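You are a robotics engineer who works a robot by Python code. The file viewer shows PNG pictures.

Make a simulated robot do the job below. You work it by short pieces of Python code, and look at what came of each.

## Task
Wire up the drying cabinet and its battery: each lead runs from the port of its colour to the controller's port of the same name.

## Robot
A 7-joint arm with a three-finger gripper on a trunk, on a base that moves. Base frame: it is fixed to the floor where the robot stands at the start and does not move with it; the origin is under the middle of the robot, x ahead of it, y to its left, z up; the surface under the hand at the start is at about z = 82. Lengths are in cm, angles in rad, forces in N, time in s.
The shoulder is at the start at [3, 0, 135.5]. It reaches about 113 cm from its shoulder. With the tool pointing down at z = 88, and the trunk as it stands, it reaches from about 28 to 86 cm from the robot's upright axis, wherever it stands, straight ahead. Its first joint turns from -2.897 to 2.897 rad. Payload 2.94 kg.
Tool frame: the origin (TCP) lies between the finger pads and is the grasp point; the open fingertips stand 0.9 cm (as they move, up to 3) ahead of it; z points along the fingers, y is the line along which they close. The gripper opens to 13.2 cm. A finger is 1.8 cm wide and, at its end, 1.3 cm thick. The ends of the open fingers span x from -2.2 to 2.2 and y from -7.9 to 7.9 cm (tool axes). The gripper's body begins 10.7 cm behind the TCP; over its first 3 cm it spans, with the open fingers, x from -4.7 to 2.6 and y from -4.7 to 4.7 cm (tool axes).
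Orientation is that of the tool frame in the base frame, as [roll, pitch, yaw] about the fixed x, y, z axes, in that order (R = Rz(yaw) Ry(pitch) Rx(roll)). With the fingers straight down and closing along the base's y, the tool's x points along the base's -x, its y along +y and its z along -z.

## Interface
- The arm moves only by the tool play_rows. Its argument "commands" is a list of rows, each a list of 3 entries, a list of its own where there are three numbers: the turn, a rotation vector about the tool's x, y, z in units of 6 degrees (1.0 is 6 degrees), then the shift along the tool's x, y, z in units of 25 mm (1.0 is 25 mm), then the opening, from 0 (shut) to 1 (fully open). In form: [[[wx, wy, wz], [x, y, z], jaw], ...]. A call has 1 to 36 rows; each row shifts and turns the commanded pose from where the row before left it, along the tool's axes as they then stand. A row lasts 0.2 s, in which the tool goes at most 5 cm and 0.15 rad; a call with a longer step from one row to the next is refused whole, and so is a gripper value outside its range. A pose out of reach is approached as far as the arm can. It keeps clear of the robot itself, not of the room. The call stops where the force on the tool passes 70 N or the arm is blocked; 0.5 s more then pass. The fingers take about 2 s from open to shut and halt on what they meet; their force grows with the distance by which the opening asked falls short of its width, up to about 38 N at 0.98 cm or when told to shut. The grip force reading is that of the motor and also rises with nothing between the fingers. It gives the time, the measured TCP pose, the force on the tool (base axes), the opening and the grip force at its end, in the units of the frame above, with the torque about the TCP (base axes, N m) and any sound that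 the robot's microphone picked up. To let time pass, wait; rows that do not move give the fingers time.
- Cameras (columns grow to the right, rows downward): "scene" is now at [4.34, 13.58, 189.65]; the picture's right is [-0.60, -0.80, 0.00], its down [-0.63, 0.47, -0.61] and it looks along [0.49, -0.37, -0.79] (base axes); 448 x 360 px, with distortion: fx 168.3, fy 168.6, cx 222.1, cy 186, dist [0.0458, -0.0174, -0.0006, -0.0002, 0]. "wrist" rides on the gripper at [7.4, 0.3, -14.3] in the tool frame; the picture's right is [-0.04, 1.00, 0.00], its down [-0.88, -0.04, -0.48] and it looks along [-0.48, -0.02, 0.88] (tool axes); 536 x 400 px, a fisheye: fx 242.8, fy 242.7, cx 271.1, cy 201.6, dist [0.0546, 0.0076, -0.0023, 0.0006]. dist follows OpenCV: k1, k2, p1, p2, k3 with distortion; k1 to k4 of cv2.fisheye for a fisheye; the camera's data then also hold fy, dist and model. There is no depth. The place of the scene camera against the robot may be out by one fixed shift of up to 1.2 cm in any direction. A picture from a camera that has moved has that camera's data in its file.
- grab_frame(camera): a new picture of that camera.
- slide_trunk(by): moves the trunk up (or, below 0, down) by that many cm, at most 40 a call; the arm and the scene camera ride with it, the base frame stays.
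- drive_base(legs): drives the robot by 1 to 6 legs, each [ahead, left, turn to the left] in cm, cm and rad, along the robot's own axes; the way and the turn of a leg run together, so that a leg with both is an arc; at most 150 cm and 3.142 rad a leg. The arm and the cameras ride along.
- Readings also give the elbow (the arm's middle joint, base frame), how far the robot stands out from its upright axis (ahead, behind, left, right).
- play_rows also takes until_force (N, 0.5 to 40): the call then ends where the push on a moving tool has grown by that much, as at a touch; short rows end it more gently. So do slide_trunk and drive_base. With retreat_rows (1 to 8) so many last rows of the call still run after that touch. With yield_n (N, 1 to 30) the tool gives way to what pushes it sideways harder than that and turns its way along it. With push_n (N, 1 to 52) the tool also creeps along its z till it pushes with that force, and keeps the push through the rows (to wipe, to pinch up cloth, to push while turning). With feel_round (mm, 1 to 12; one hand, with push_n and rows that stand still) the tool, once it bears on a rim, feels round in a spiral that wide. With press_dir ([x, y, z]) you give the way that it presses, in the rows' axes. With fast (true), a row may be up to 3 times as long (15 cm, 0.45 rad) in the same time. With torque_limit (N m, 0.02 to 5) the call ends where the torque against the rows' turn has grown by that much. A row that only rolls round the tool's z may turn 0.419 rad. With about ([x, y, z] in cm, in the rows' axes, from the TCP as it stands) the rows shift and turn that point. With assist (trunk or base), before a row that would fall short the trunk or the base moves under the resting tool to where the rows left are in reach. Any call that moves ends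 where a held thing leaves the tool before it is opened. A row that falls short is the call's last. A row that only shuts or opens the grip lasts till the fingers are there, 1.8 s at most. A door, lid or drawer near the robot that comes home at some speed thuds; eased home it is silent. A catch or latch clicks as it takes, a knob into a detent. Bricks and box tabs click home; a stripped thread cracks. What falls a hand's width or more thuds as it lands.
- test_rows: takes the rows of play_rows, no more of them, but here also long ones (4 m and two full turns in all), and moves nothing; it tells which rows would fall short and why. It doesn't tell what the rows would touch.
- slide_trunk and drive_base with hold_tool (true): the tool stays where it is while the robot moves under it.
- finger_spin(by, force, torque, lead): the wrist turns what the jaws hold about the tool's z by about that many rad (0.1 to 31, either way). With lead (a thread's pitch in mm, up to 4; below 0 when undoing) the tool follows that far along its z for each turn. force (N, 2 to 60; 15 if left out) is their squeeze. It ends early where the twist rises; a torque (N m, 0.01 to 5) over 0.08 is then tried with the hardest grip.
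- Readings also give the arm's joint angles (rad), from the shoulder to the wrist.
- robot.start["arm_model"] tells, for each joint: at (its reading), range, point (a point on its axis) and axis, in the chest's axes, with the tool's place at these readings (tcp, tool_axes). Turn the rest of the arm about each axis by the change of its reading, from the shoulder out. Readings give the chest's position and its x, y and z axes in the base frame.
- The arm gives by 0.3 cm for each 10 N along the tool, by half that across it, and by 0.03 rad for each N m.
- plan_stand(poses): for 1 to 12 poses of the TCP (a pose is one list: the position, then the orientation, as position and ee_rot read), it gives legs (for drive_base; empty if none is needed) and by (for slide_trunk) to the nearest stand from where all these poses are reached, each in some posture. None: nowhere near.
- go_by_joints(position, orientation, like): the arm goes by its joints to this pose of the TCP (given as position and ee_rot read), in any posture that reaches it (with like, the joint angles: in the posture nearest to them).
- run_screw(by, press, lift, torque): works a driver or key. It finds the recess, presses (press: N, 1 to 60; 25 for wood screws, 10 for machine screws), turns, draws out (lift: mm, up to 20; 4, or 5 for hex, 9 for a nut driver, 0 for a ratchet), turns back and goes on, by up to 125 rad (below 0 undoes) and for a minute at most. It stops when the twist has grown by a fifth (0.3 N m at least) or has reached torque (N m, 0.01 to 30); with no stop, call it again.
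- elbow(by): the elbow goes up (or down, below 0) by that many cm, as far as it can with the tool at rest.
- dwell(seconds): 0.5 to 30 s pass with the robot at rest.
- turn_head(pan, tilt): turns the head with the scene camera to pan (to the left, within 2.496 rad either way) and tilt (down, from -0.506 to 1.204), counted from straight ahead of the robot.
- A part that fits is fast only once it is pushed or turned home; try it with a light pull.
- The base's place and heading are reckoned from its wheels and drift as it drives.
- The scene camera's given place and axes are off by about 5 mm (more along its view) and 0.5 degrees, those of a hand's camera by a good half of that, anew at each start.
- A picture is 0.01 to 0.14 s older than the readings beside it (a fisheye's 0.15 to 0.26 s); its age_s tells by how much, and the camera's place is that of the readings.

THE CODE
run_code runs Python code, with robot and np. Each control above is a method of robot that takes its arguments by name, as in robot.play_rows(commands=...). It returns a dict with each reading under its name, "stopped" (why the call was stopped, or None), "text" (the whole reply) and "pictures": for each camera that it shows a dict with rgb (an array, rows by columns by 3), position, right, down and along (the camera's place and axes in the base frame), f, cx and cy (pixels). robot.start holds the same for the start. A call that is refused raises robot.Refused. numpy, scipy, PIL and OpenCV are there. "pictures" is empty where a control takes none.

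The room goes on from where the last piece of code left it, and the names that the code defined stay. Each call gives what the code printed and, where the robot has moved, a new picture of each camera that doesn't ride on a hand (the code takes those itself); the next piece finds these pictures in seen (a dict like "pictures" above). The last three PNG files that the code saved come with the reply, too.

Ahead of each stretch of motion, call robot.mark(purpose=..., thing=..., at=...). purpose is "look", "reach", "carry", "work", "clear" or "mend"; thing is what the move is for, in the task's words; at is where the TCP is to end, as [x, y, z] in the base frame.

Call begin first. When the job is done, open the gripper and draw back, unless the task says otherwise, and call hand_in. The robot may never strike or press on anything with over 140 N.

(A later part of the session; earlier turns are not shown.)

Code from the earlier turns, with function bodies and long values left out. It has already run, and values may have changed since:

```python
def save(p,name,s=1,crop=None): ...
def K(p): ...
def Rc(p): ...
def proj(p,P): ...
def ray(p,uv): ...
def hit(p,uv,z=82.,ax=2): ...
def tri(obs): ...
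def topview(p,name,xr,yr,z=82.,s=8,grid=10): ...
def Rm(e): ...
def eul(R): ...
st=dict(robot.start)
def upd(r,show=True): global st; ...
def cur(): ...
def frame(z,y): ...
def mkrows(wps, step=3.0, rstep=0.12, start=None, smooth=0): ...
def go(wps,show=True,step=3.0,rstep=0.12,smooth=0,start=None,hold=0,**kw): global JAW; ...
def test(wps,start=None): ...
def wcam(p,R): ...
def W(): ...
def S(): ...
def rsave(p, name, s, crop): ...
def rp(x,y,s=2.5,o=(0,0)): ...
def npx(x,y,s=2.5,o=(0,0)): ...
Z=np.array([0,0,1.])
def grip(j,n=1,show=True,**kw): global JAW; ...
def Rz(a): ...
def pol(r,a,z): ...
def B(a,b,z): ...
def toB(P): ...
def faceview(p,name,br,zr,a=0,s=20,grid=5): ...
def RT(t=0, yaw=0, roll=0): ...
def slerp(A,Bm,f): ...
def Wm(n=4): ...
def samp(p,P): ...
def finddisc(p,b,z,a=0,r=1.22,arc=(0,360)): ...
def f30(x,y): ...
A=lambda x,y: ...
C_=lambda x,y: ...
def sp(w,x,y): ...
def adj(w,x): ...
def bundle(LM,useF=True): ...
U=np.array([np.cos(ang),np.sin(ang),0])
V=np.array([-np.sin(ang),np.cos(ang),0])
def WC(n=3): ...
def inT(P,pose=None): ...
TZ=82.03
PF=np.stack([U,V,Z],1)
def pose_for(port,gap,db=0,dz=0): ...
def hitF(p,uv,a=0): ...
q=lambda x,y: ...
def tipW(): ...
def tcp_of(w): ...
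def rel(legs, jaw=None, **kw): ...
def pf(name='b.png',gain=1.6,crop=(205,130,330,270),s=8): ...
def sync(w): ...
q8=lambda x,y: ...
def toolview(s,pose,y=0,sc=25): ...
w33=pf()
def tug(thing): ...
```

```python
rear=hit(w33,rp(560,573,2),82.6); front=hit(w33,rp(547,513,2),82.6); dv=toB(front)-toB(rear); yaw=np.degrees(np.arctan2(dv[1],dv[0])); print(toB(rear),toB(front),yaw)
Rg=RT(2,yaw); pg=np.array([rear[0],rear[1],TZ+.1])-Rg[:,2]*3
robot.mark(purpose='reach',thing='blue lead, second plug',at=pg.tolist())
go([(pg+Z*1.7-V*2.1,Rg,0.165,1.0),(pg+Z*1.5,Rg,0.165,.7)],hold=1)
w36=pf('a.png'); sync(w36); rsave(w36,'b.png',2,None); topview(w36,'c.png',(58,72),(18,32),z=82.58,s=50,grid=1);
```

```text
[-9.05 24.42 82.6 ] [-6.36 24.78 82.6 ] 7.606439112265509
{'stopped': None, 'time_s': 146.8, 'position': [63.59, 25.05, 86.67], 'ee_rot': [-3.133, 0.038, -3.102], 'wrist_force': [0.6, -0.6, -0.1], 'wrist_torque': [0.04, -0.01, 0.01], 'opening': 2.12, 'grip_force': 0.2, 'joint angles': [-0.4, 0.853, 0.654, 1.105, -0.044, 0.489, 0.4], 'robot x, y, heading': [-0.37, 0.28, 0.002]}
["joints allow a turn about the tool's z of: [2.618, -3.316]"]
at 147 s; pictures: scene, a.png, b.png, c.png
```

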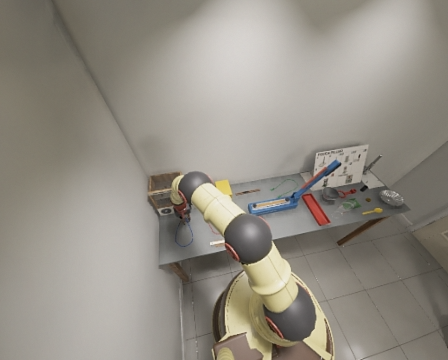

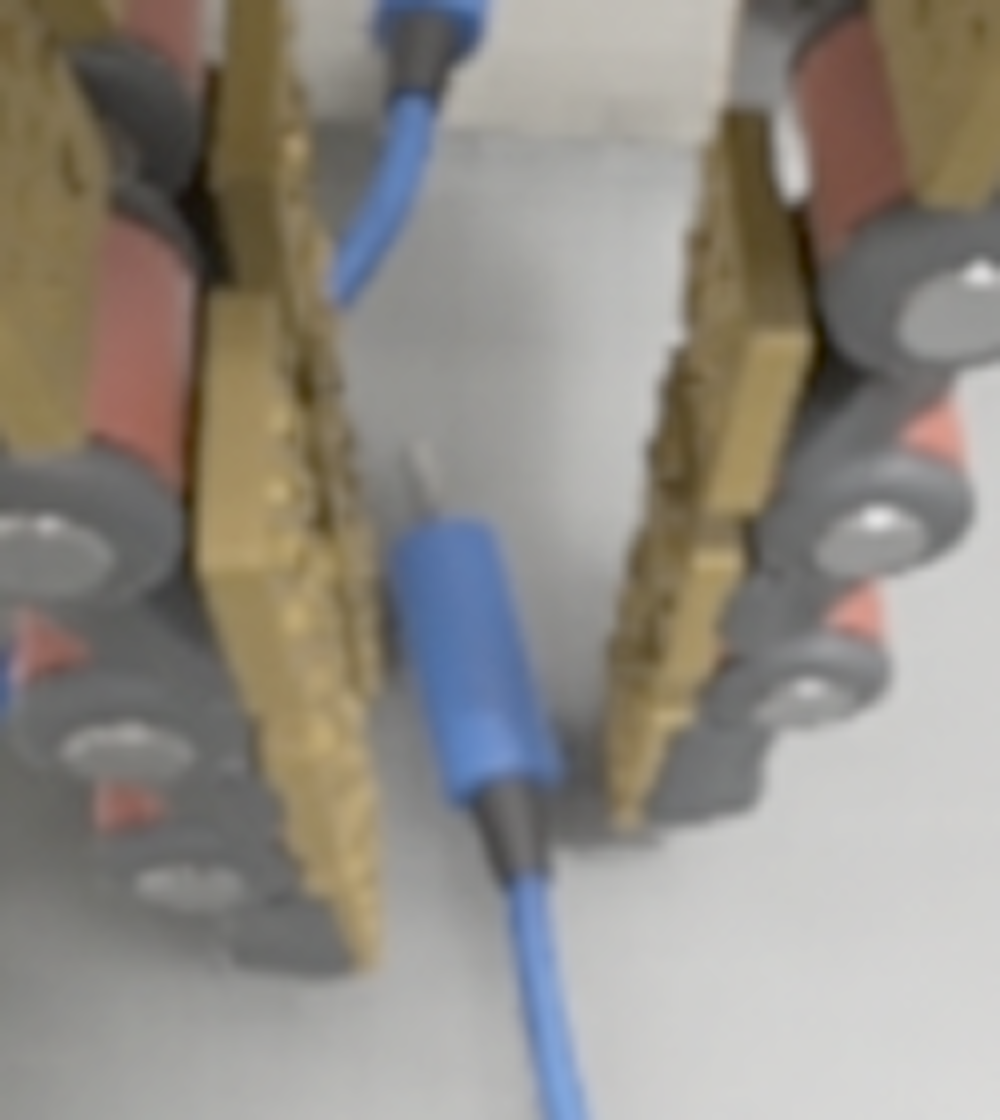

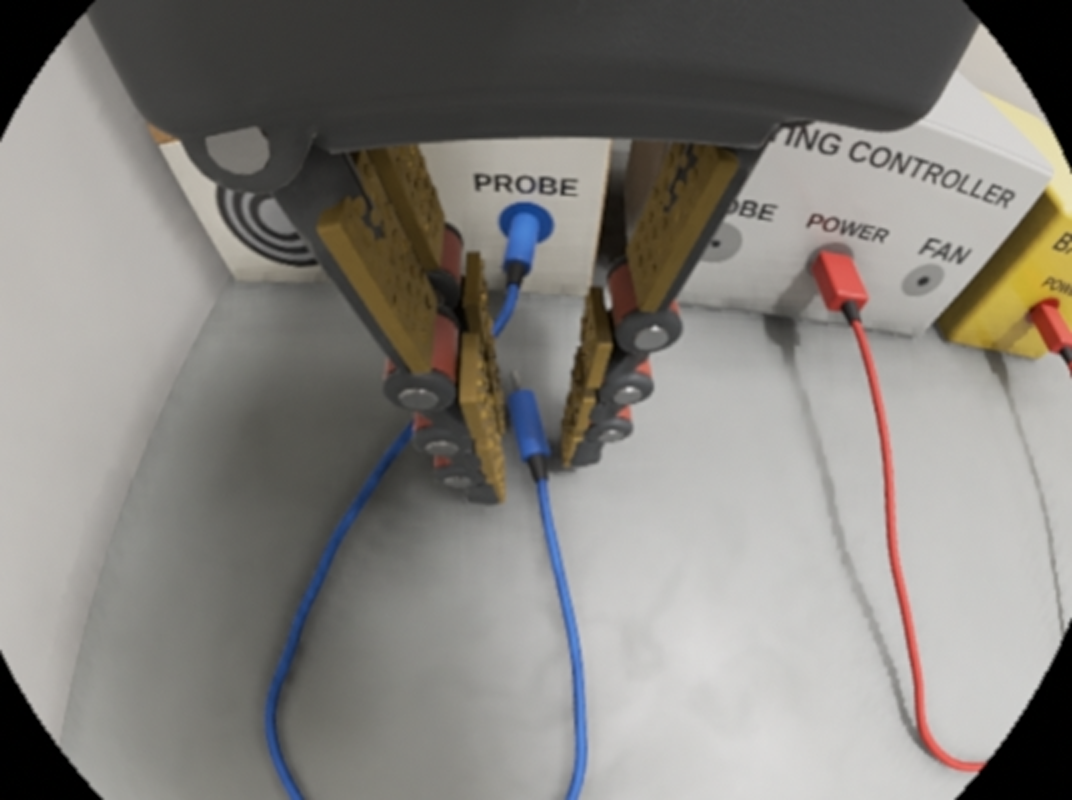

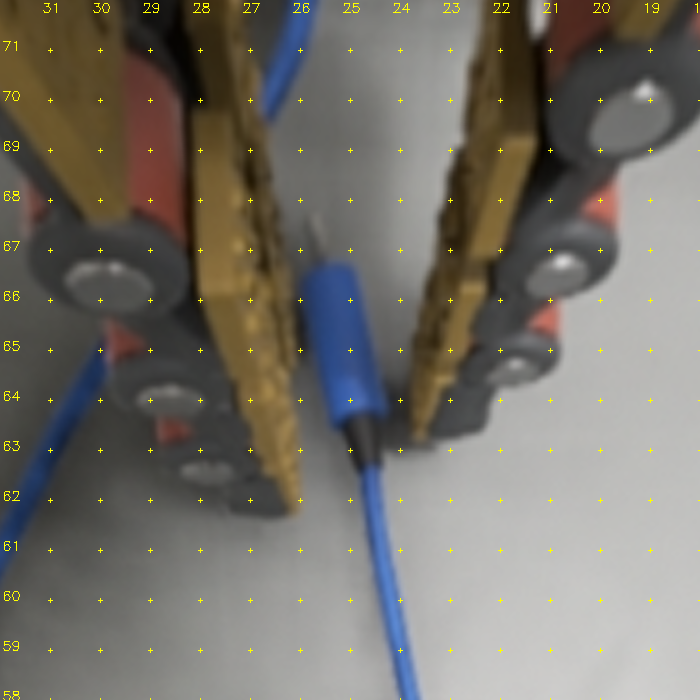

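```python
Rg=RT(2,17.5); d=Rz(np.radians(17.5))@U; pg=np.array([63.6,24.83,TZ+.17])+d*.15-Rg[:,2]*3
robot.mark(purpose='reach',thing='blue lead, second plug',at=pg.tolist())
go([(pg+Z*1.0,Rg,0.165,.3),(pg,Rg,0.165,.4),(None,None,0)],hold=2)
w37=pf('a.png'); sync(w37)
```

```text
{'stopped': None, 'time_s': 149.6, 'position': [63.52, 25.07, 85.26], 'ee_rot': [3.137, 0.034, -2.918], 'wrist_force': [-0.5, 0.2, 0.1], 'wrist_torque': [0.01, 0.01, 0.0], 'opening': 1.17, 'grip_force': 37.9, 'joint angles': [-0.389, 0.883, 0.651, 1.087, 0.0, 0.478, 0.166], 'robot x, y, heading': [-0.37, 0.28, 0.002]}
['mean force: [-0.38, 0.02, 0.04]', "joints allow a turn about the tool's z of: [2.793, -3.142]"]
at 150 s; pictures: scene, a.png
```

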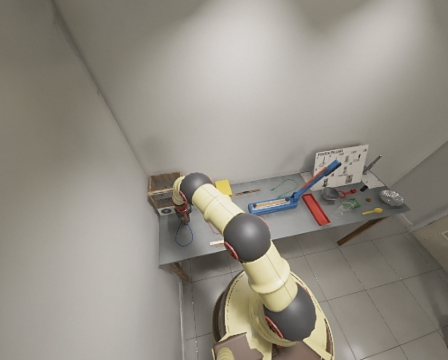

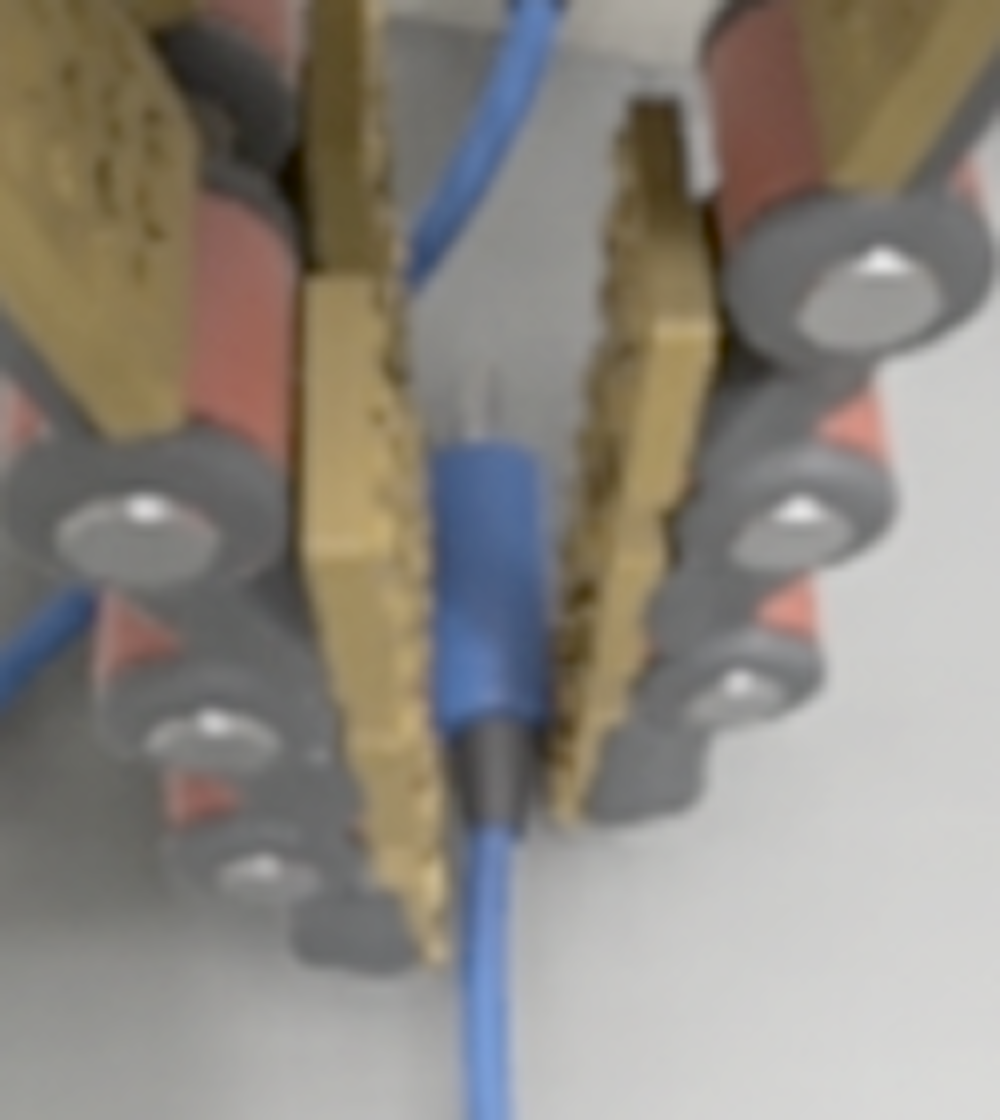

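```python
p,R=cur(); tipT=inT(hit(w37,q8(481,370),82.62)); print(tipT,inT(hit(w37,q8(493,718),82.62)))
plugR=RT(2).T@PF
pp,Rp=pose_for('PROBE',0.9)
robot.mark(purpose='carry',thing='blue lead, second plug',at=pp.tolist())
go([(p+Z*.8-V*.5,R,0,1.0),(p+Z*2.5-V*4.5,slerp(R,Rp,.7),0,1.5),(pp-U*2,Rp,0,1.5),(pp,Rp,0,1.0)],smooth=1,hold=2)
w38=pf(); sync(w38); rsave(w38,'a.png',2,None); print(toB(tipW()))
```

```text
[-4.01 -0.03  2.7 ] [-0.08  0.01  2.58]
{'stopped': None, 'time_s': 152.1, 'position': [66.87, 17.44, 89.39], 'ee_rot': [-3.135, 0.041, 3.055], 'wrist_force': [0.0, 0.2, 0.4], 'wrist_torque': [-0.02, -0.03, -0.01], 'opening': 1.17, 'grip_force': 38.5, 'joint angles': [-0.272, 0.813, 0.641, 1.124, -0.035, 0.522, 0.387], 'robot x, y, heading': [-0.37, 0.28, 0.002]}
['mean force: [0.24, -0.07, 0.15]', "joints allow a turn about the tool's z of: [2.618, -3.316]"]
[-0.92 17.02 86.92]
at 152 s; pictures: scene, b.png, a.png
```

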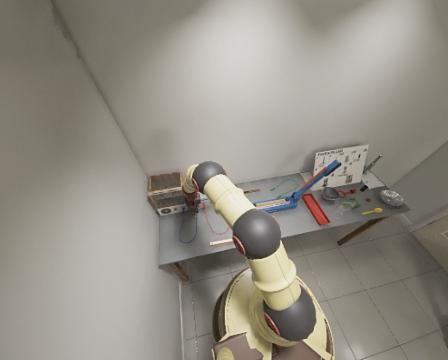

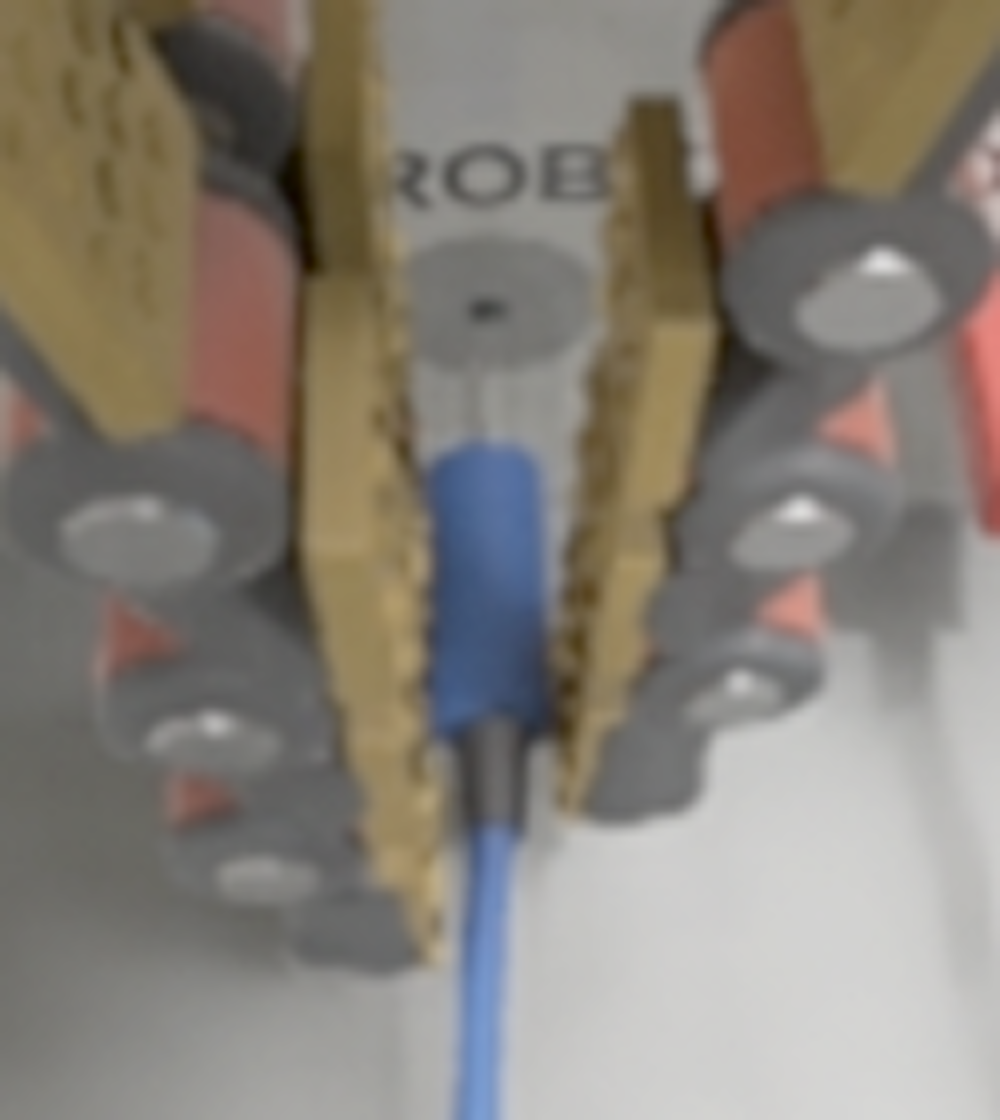

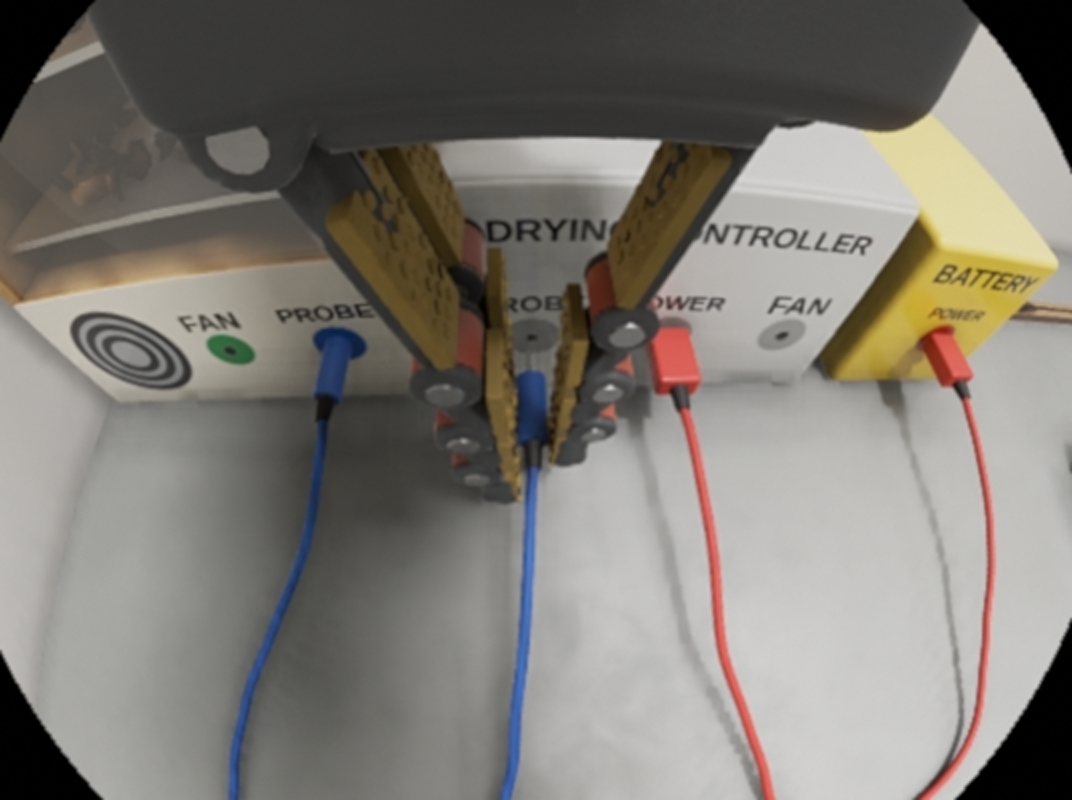

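```python
sl=toB(hitF(w38,q8(487,309),.08)); tp=toB(tipW()); print(sl,tp)
robot.mark(purpose='work',thing="blue lead into the controller's PROBE port",at=pose_for('PROBE',-1.4)[0].tolist())
db=sl[1]-tp[1]+.03; dz=(sl[2]+86.7)/2-tp[2]; print(db,dz)
rel([(-0.4-tp[0],db,dz,.3),(1.3,0,0,.12)],until_force=4)
print(toB(tipW())); w39=pf()
```

```text
[ 0.08 16.92 86.65] [-0.92 17.02 86.92]
-0.07075022542954315 -0.24691607000626448
{'stopped': "stopped in row 10: the force on the tool changed by as much as was asked; the commanded pose now lies on the row's line, as far along as the tool got", 'time_s': 154.6, 'position': [68.01, 17.33, 89.26], 'ee_rot': [-3.138, 0.033, 3.06], 'wrist_force': [-0.7, -0.1, -0.6], 'wrist_torque': [0.03, -0.02, 0.01], 'opening': 1.17, 'grip_force': 38.2, 'joint angles': [-0.264, 0.845, 0.62, 1.091, -0.03, 0.552, 0.372], 'robot x, y, heading': [-0.37, 0.28, 0.002]}
["joints allow a turn about the tool's z of: [2.618, -3.316]", "stopped in row 10: the force on the tool changed by as much as was asked; the commanded pose now lies on the row's line, as far along as the tool got"]
[ 0.23 17.04 86.69]
at 155 s; pictures: scene, b.png
```

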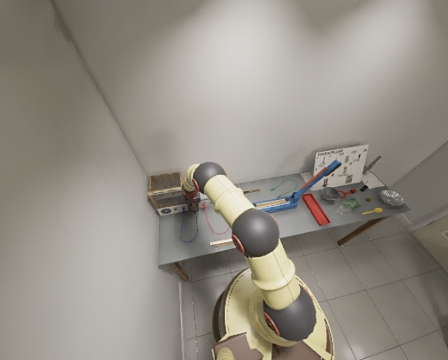

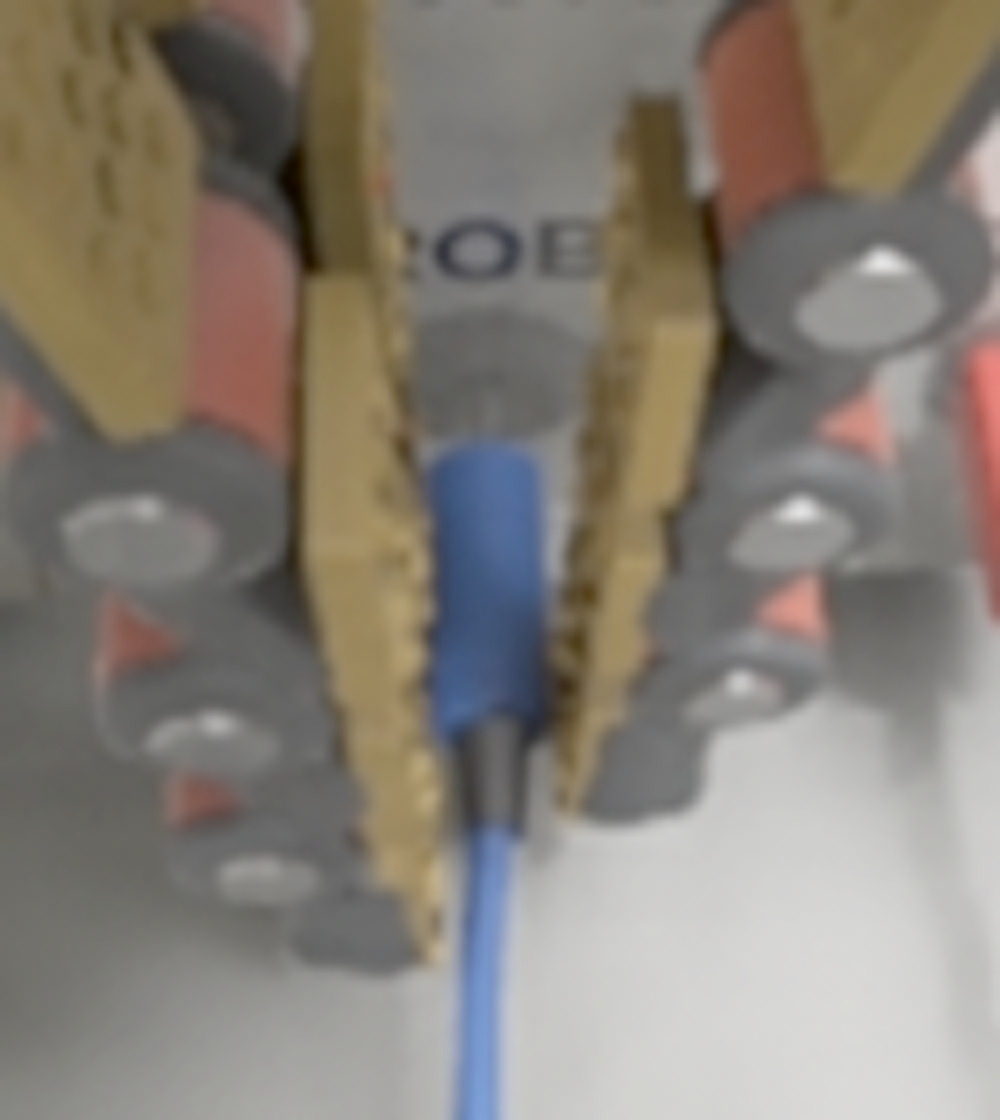

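```python
r=rel([(0.1,0,-0.06,.1),(1.7,0.04,0,.11)],until_force=14)
print(toB(tipW())); w39=pf()
```

```text
{'stopped': "stopped in row 18: the force on the tool changed by as much as was asked; the commanded pose now lies on the row's line, as far along as the tool got", 'time_s': 159.0, 'position': [69.2, 17.04, 89.19], 'ee_rot': [-3.135, 0.03, 3.058], 'wrist_force': [-3.0, 0.7, -0.8], 'wrist_torque': [0.01, 0.07, 0.02], 'opening': 1.17, 'grip_force': 38.3, 'joint angles': [-0.258, 0.874, 0.599, 1.059, -0.028, 0.576, 0.365], 'robot x, y, heading': [-0.36, 0.28, 0.002]}
["joints allow a turn about the tool's z of: [2.618, -3.316]", 'heard: snap', "stopped in row 18: the force on the tool changed by as much as was asked; the commanded pose now lies on the row's line, as far along as the tool got"]
[ 1.44 16.84 86.61]
at 159 s; pictures: scene, b.png
```

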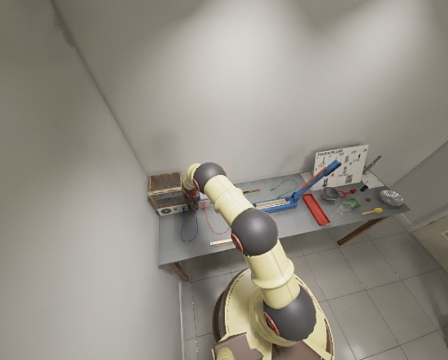

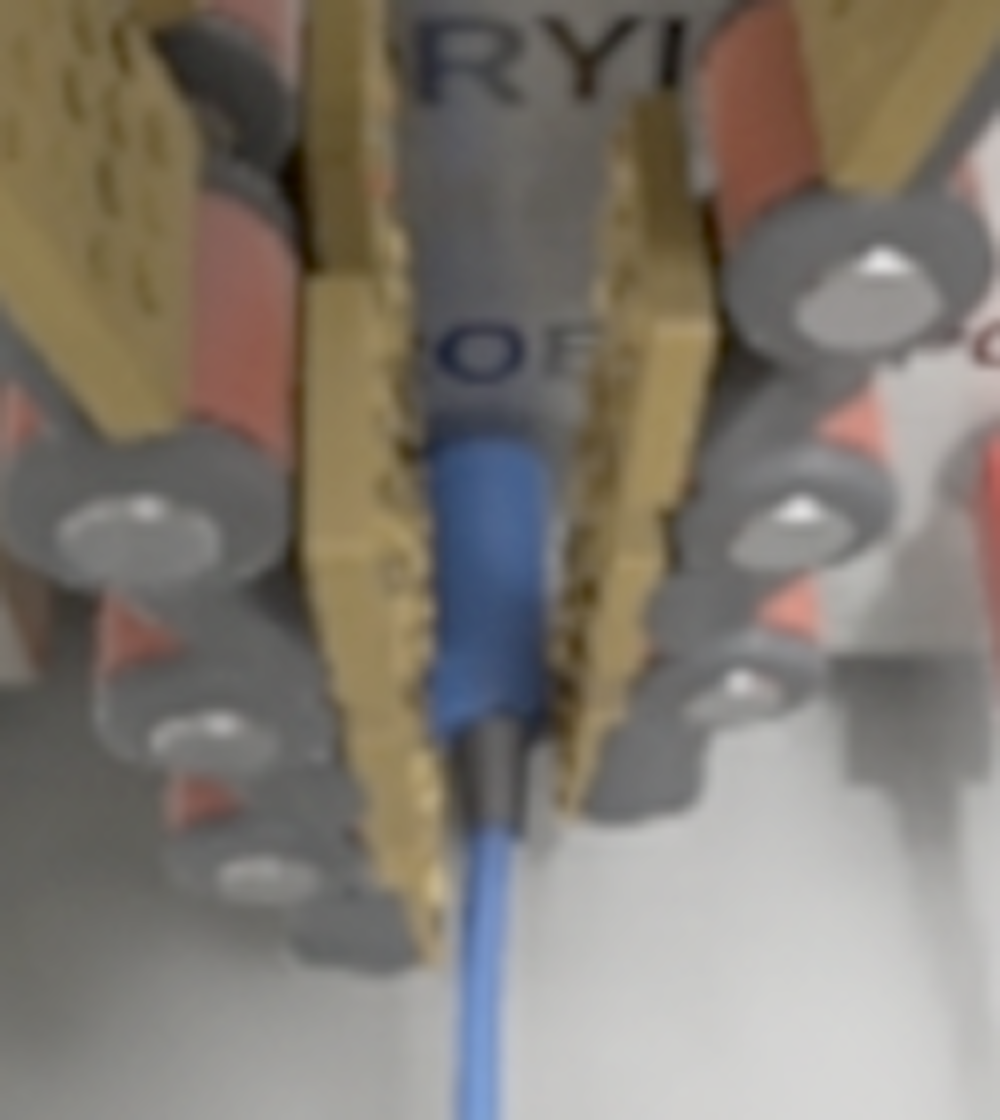

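```python
if tug('blue plug in the controller'):
    p,R=cur()
    robot.mark(purpose='clear',thing='blue plug in the controller',at=(p+Z*3-U*1.5).tolist())
    go([(p,R,0.2),(p+Z*3-U*1.5,R,0.2,1.2)])
    w40=pf('a.png')
    Rg=RT(8.5,109.5); pg=np.array([71.4,-45.3,TZ+.3])-Rg[:,2]*3
    wps=[(B(-8,6,98),RT(3,18),0.24),([66,-20,100],RT(6,65),0.24),(pg+Z*9+np.array([-1,5,0]),RT(8,103),0.24),(pg+Z*2.5,Rg,0.24,1.8)]
    t=test(wps+[(pg-Z*.5,Rg,.2)]); print(st['trunk travel left (down, up)'],st['chest position'])
    print(robot.plan_stand(poses=[list(pg)+list(eul(Rg)),list(B(-3,30.9,89))+list(eul(RT(8.5)))]))
```

```text
{'stopped': None, 'time_s': 160.2, 'position': [69.19, 17.03, 89.18], 'ee_rot': [-3.137, 0.035, 3.059], 'wrist_force': [2.2, 0.0, -2.1], 'wrist_torque': [0.02, 0.01, 0.03], 'opening': 1.17, 'grip_force': 37.9, 'joint angles': [-0.258, 0.867, 0.602, 1.065, -0.028, 0.567, 0.365], 'robot x, y, heading': [-0.37, 0.28, 0.002]}
['mean force: [2.85, 0.73, -1.53]', "joints allow a turn about the tool's z of: [2.618, -3.316]"]
went back by 0.009075254271555089
{'stopped': None, 'time_s': 162.1, 'position': [67.44, 17.25, 92.07], 'ee_rot': [-3.137, 0.038, 3.058], 'wrist_force': [-0.3, 0.5, -0.7], 'wrist_torque': [0.01, -0.03, 0.03], 'opening': 2.63, 'grip_force': 0.1, 'joint angles': [-0.267, 0.778, 0.625, 1.14, -0.031, 0.562, 0.379], 'robot x, y, heading': [-0.37, 0.28, 0.002]}
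["joints allow a turn about the tool's z of: [2.618, -3.316]"]
would fall short: row 12, 13 (row 12: the arm is stretched; short by 1.6 cm and 0.017 rad; the last pose is in reach with the trunk moved by -10.0 cm; with assist the robot looks for a place from which the rows are in reach)
[-41.9, 12.1] [0.78, 0.33, 135.51]
{'stopped': None, 'text': 'legs: [[15.0, -15.0, 0.0]]\nby: 0.0', 'legs': [[15.0, -15.0, 0.0]], 'by': 0.0, 'pictures': {}}
at 162 s; pictures: scene, a.png
```

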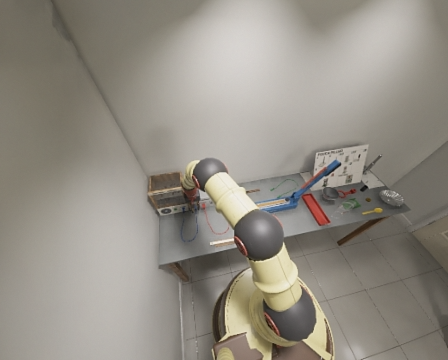

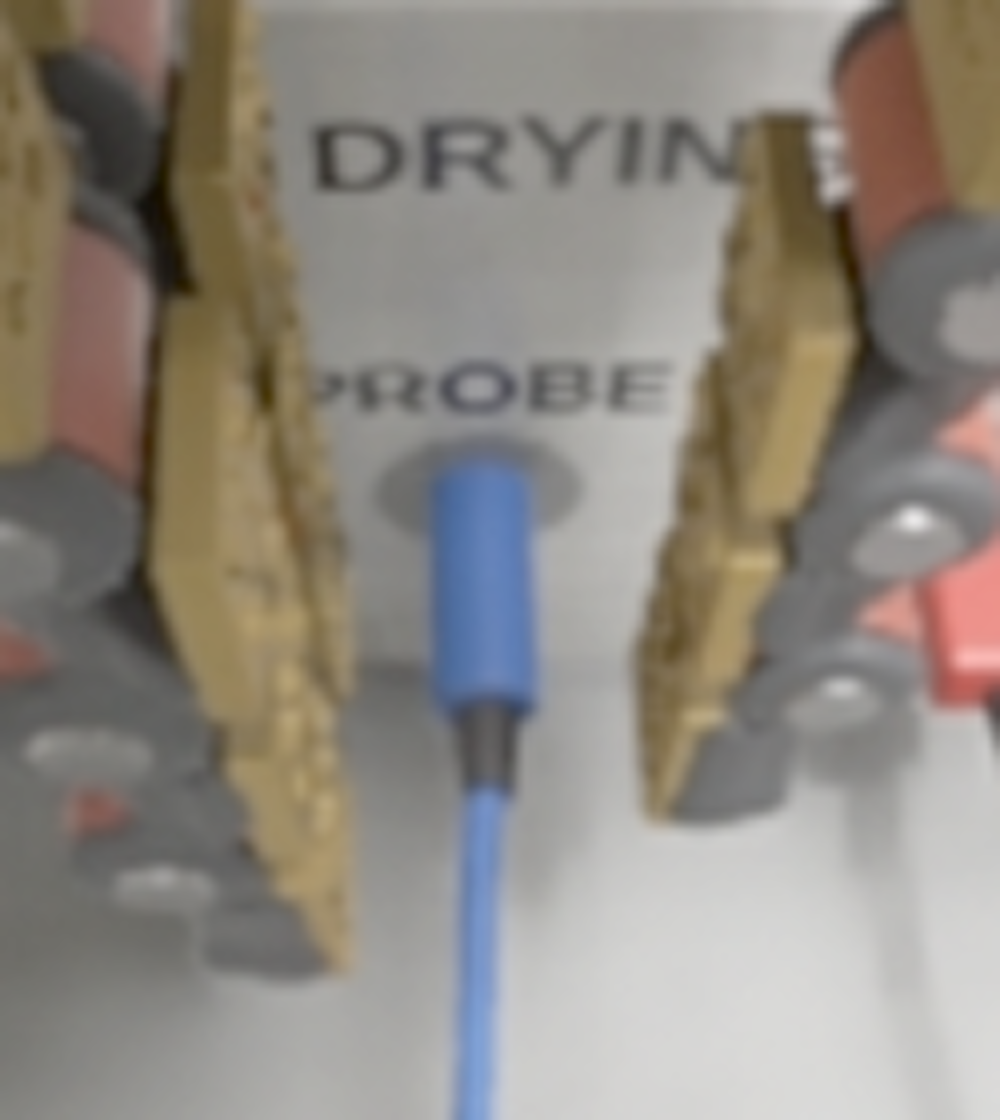

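```python
wps=[(B(-8,6,99),RT(3,18),0.24),([66,-20,102],RT(6,65),0.24),(pg+Z*14.7,Rg,0.24)]
t=test(wps+[(pg+Z*11.3,Rg,.2)])
if 'every row' in t['text']:
    robot.mark(purpose='reach',thing='green lead',at=pg.tolist())
    go(wps,step=3.5,smooth=1)
    upd(robot.slide_trunk(by=-12))
    w41=WC(); sync(w41); rsave(w41,'b.png',2,None); topview(w41,'c.png',(65,77),(-52,-38),z=82.6,s=60,grid=1); print(st['chest position'],st['chest axes'])
```

```text
every row is in reach
{'stopped': None, 'time_s': 167.4, 'position': [71.25, -45.68, 99.71], 'ee_rot': [-3.139, 0.156, -1.325], 'wrist_force': [0.3, 0.3, 0.3], 'wrist_torque': [0.01, -0.03, 0.04], 'opening': 3.09, 'grip_force': 0.0, 'joint angles': [0.625, 1.337, 0.197, 0.393, 0.105, 1.326, -2.473], 'robot x, y, heading': [-0.37, 0.28, 0.002]}
["joints allow a turn about the tool's z of: [5.411, -0.524]"]
{'stopped': None, 'time_s': 173.2, 'position': [71.29, -45.8, 87.62], 'ee_rot': [-3.141, 0.156, -1.325], 'wrist_force': [-0.1, -0.3, 0.3], 'wrist_torque': [-0.01, 0.0, 0.0], 'opening': 3.09, 'grip_force': 0.0, 'joint angles': [0.625, 1.375, 0.182, 0.374, 0.105, 1.326, -2.473], 'robot x, y, heading': [-0.37, 0.28, 0.002]}
[0.85, -0.46, 124.78] [[1.0, 0.0, -0.0063], [0.0, 1.0, 0.0032], [0.0063, -0.0032, 1.0]]
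at 173 s; pictures: scene, b.png, c.png
```

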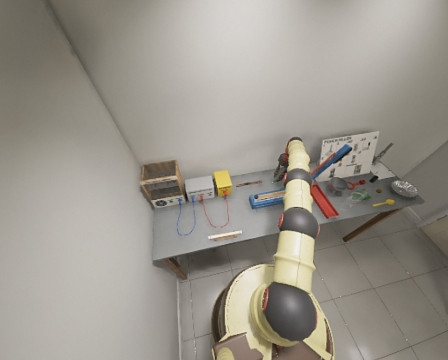

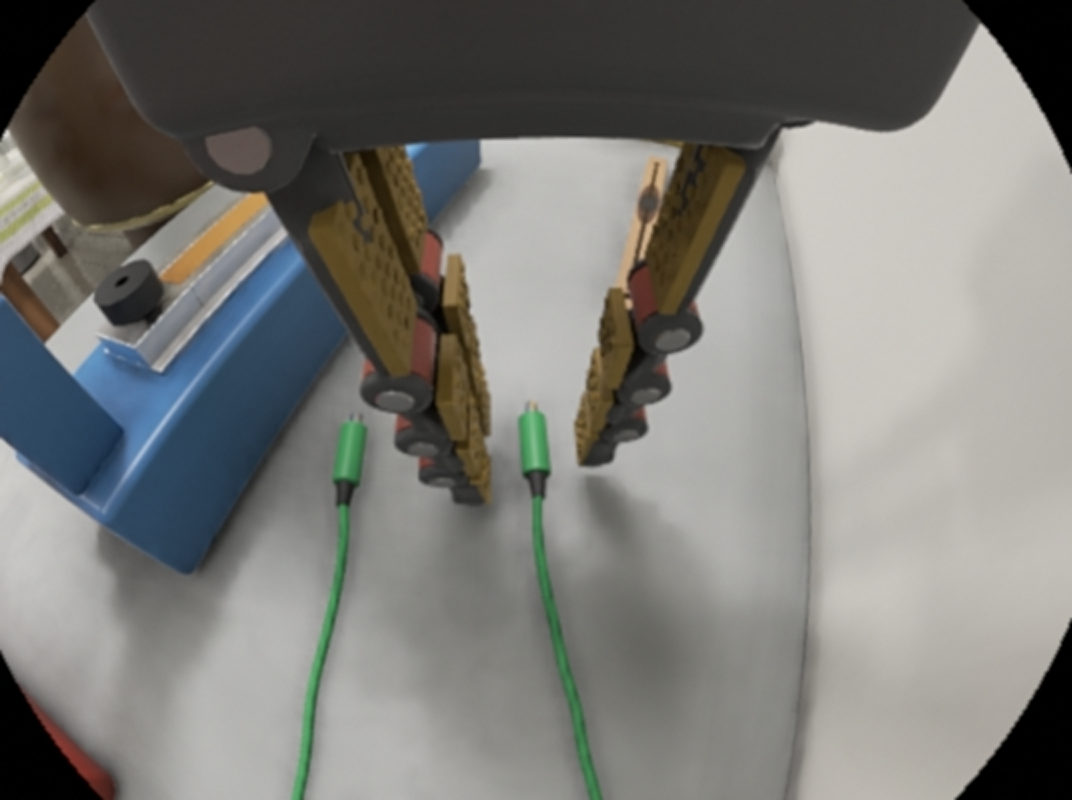

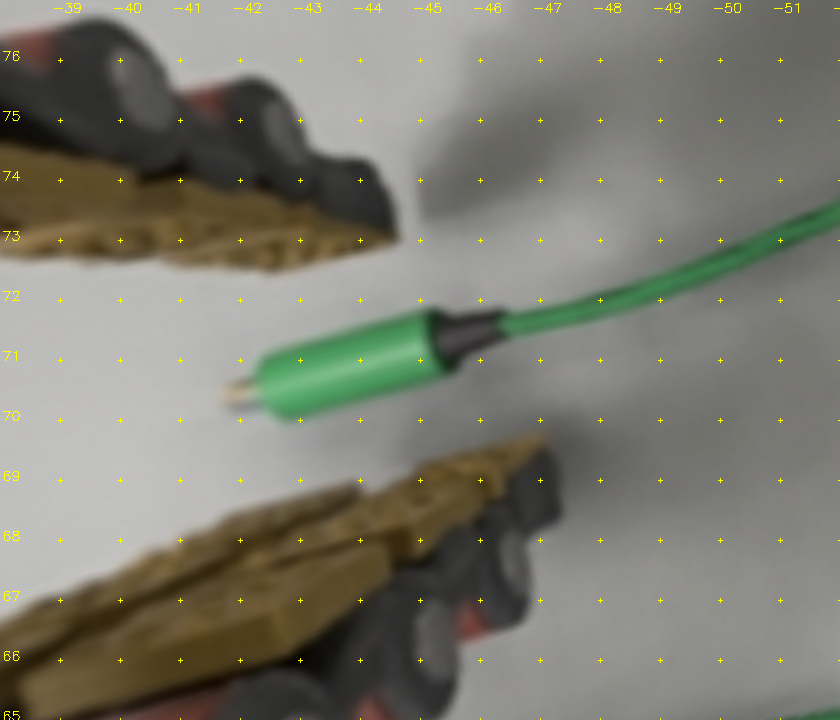

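```python
Rg=RT(8.5,109); pg=np.array([71.3,-45.37,TZ+.28])-Rg[:,2]*3
robot.mark(purpose='reach',thing='green lead',at=pg.tolist())
go([(pg+Z*.7,Rg,0.165,.7),(pg-Z*.7,Rg,0.165,.15)],until_force=3)
print(pg); w42=pf('a.png'); sync(w42)
```

```text
{'stopped': "stopped in row 11: the force on the tool changed by as much as was asked; the commanded pose now lies on the row's line, as far along as the tool got", 'time_s': 175.9, 'position': [71.4, -45.85, 85.13], 'ee_rot': [3.141, 0.145, -1.324], 'wrist_force': [-0.5, 0.5, 0.2], 'wrist_torque': [-0.01, -0.03, -0.02], 'opening': 2.13, 'grip_force': 0.1, 'joint angles': [0.623, 1.435, 0.157, 0.346, 0.099, 1.311, -2.47], 'robot x, y, heading': [-0.37, 0.28, 0.002]}
["joints allow a turn about the tool's z of: [5.411, -0.524]", "stopped in row 11: the force on the tool changed by as much as was asked; the commanded pose now lies on the row's line, as far along as the tool got"]
[ 71.41 -45.8   85.28]
at 176 s; pictures: scene, a.png
```

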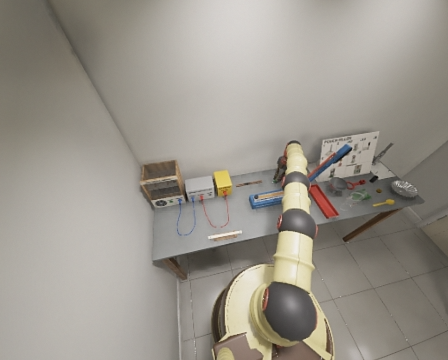

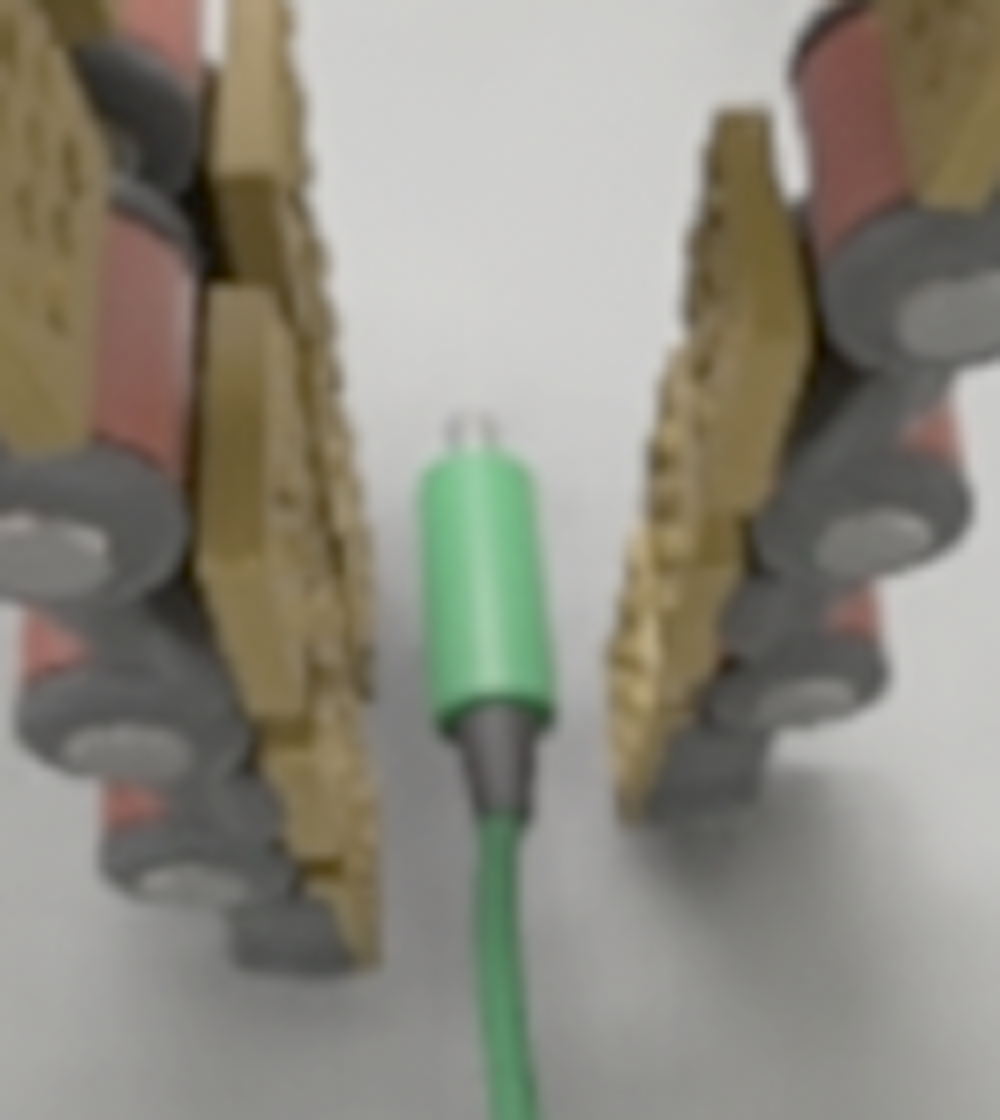

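```python
p,R=cur(); d=Rz(np.radians(109))@U
go([(p-Z*0.08+d*.1,R,0.12),(None,None,0)],hold=2)
w43=pf('a.png'); sync(w43); gp=cur()
if 1.0<st['opening']<1.35:
    robot.mark(purpose='carry',thing='green lead',at=B(-5.5,30.9,89.2).tolist())
    upd(robot.slide_trunk(by=135.5-st['chest position'][2])); w44=pf('b.png')
    lift=[([67,-44,115],RT(8.4,90),0),([66,-42.5,132],RT(8.4,72),0,2.5),([65,-41,147],RT(8.4,58),0,2.0)]
    test(lift+[(B(-6,2,142),RT(8.4),0)])
```

```text
{'stopped': None, 'time_s': 177.4, 'position': [71.29, -45.73, 85.14], 'ee_rot': [3.14, 0.147, -1.324], 'wrist_force': [1.2, 1.8, -1.2], 'wrist_torque': [0.01, 0.02, 0.02], 'opening': 1.17, 'grip_force': 37.5, 'joint angles': [0.621, 1.436, 0.155, 0.346, 0.099, 1.312, -2.47], 'robot x, y, heading': [-0.37, 0.28, 0.002]}
['mean force: [-0.13, -0.7, -0.01]', "joints allow a turn about the tool's z of: [5.411, -0.524]"]
{'stopped': None, 'time_s': 179.3, 'position': [71.44, -45.76, 95.79], 'ee_rot': [3.141, 0.145, -1.324], 'wrist_force': [-0.1, -0.1, 1.2], 'wrist_torque': [0.02, 0.03, 0.0], 'opening': 1.17, 'grip_force': 37.8, 'joint angles': [0.623, 1.396, 0.182, 0.365, 0.099, 1.306, -2.47], 'robot x, y, heading': [-0.37, 0.28, 0.002]}
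every row is in reach
at 179 s; pictures: scene, a.png, b.png
```

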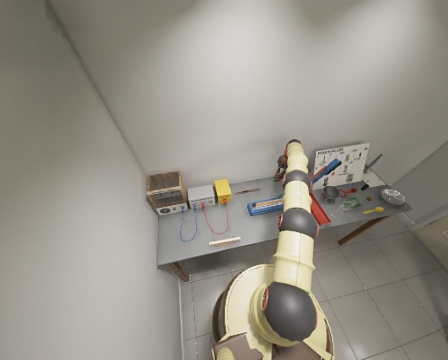

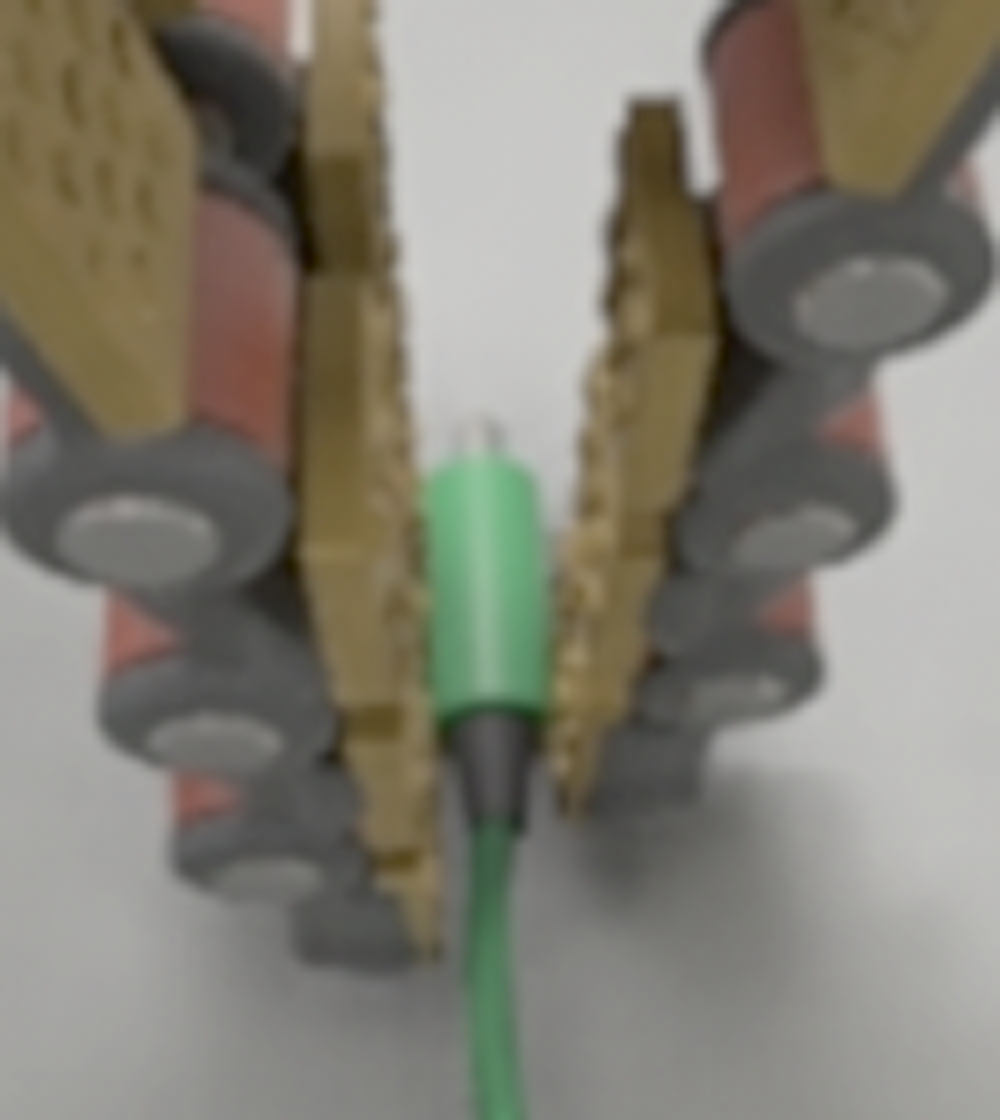

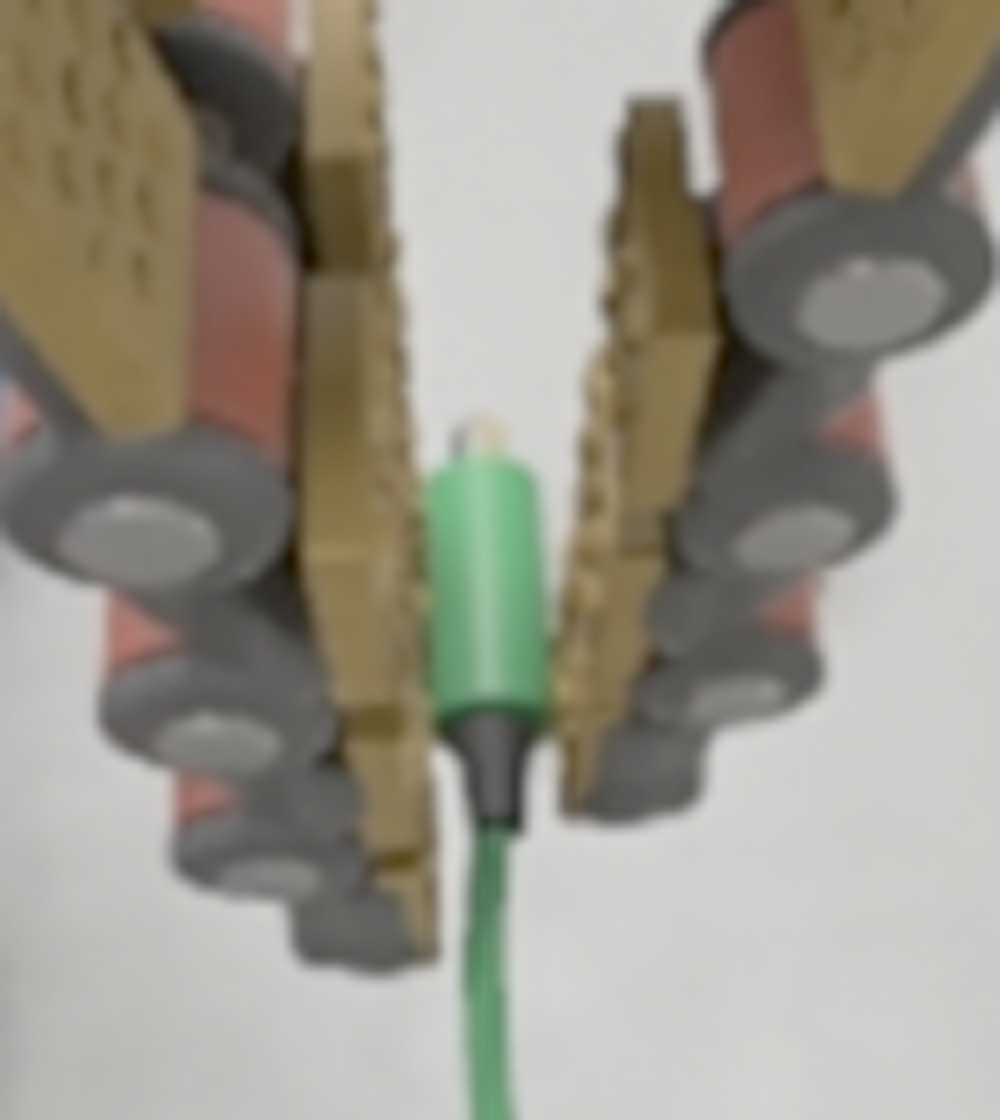

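```python
tipT=inT(hit(w43,q8(479,424),82.5),gp); print(tipT,inT(hit(w43,q8(493,724),82.5),gp)); plugR=RT(8.4).T@PF
robot.mark(purpose='carry',thing='green lead',at=pose_for('cFAN',1.0)[0].tolist())
go(lift,step=3,smooth=1)
w45=WC(1); s8=S(); rsave(w45,'a.png',2,None); save(s8,'b.png',5,(130,80,370,280))
```

```text
[-3.61  0.    3.1 ] [-0.01  0.01  2.57]
{'stopped': None, 'time_s': 184.4, 'position': [64.71, -40.81, 147.2], 'ee_rot': [3.141, 0.144, -2.218], 'wrist_force': [0.1, 0.6, -0.3], 'wrist_torque': [-0.01, 0.03, 0.04], 'opening': 1.17, 'grip_force': 38.1, 'joint angles': [0.639, 0.646, 0.155, 0.661, 0.147, 1.672, -1.546], 'robot x, y, heading': [-0.37, 0.28, 0.002]}
["joints allow a turn about the tool's z of: [4.538, -1.396]"]
at 186 s; pictures: scene, a.png, b.png
```

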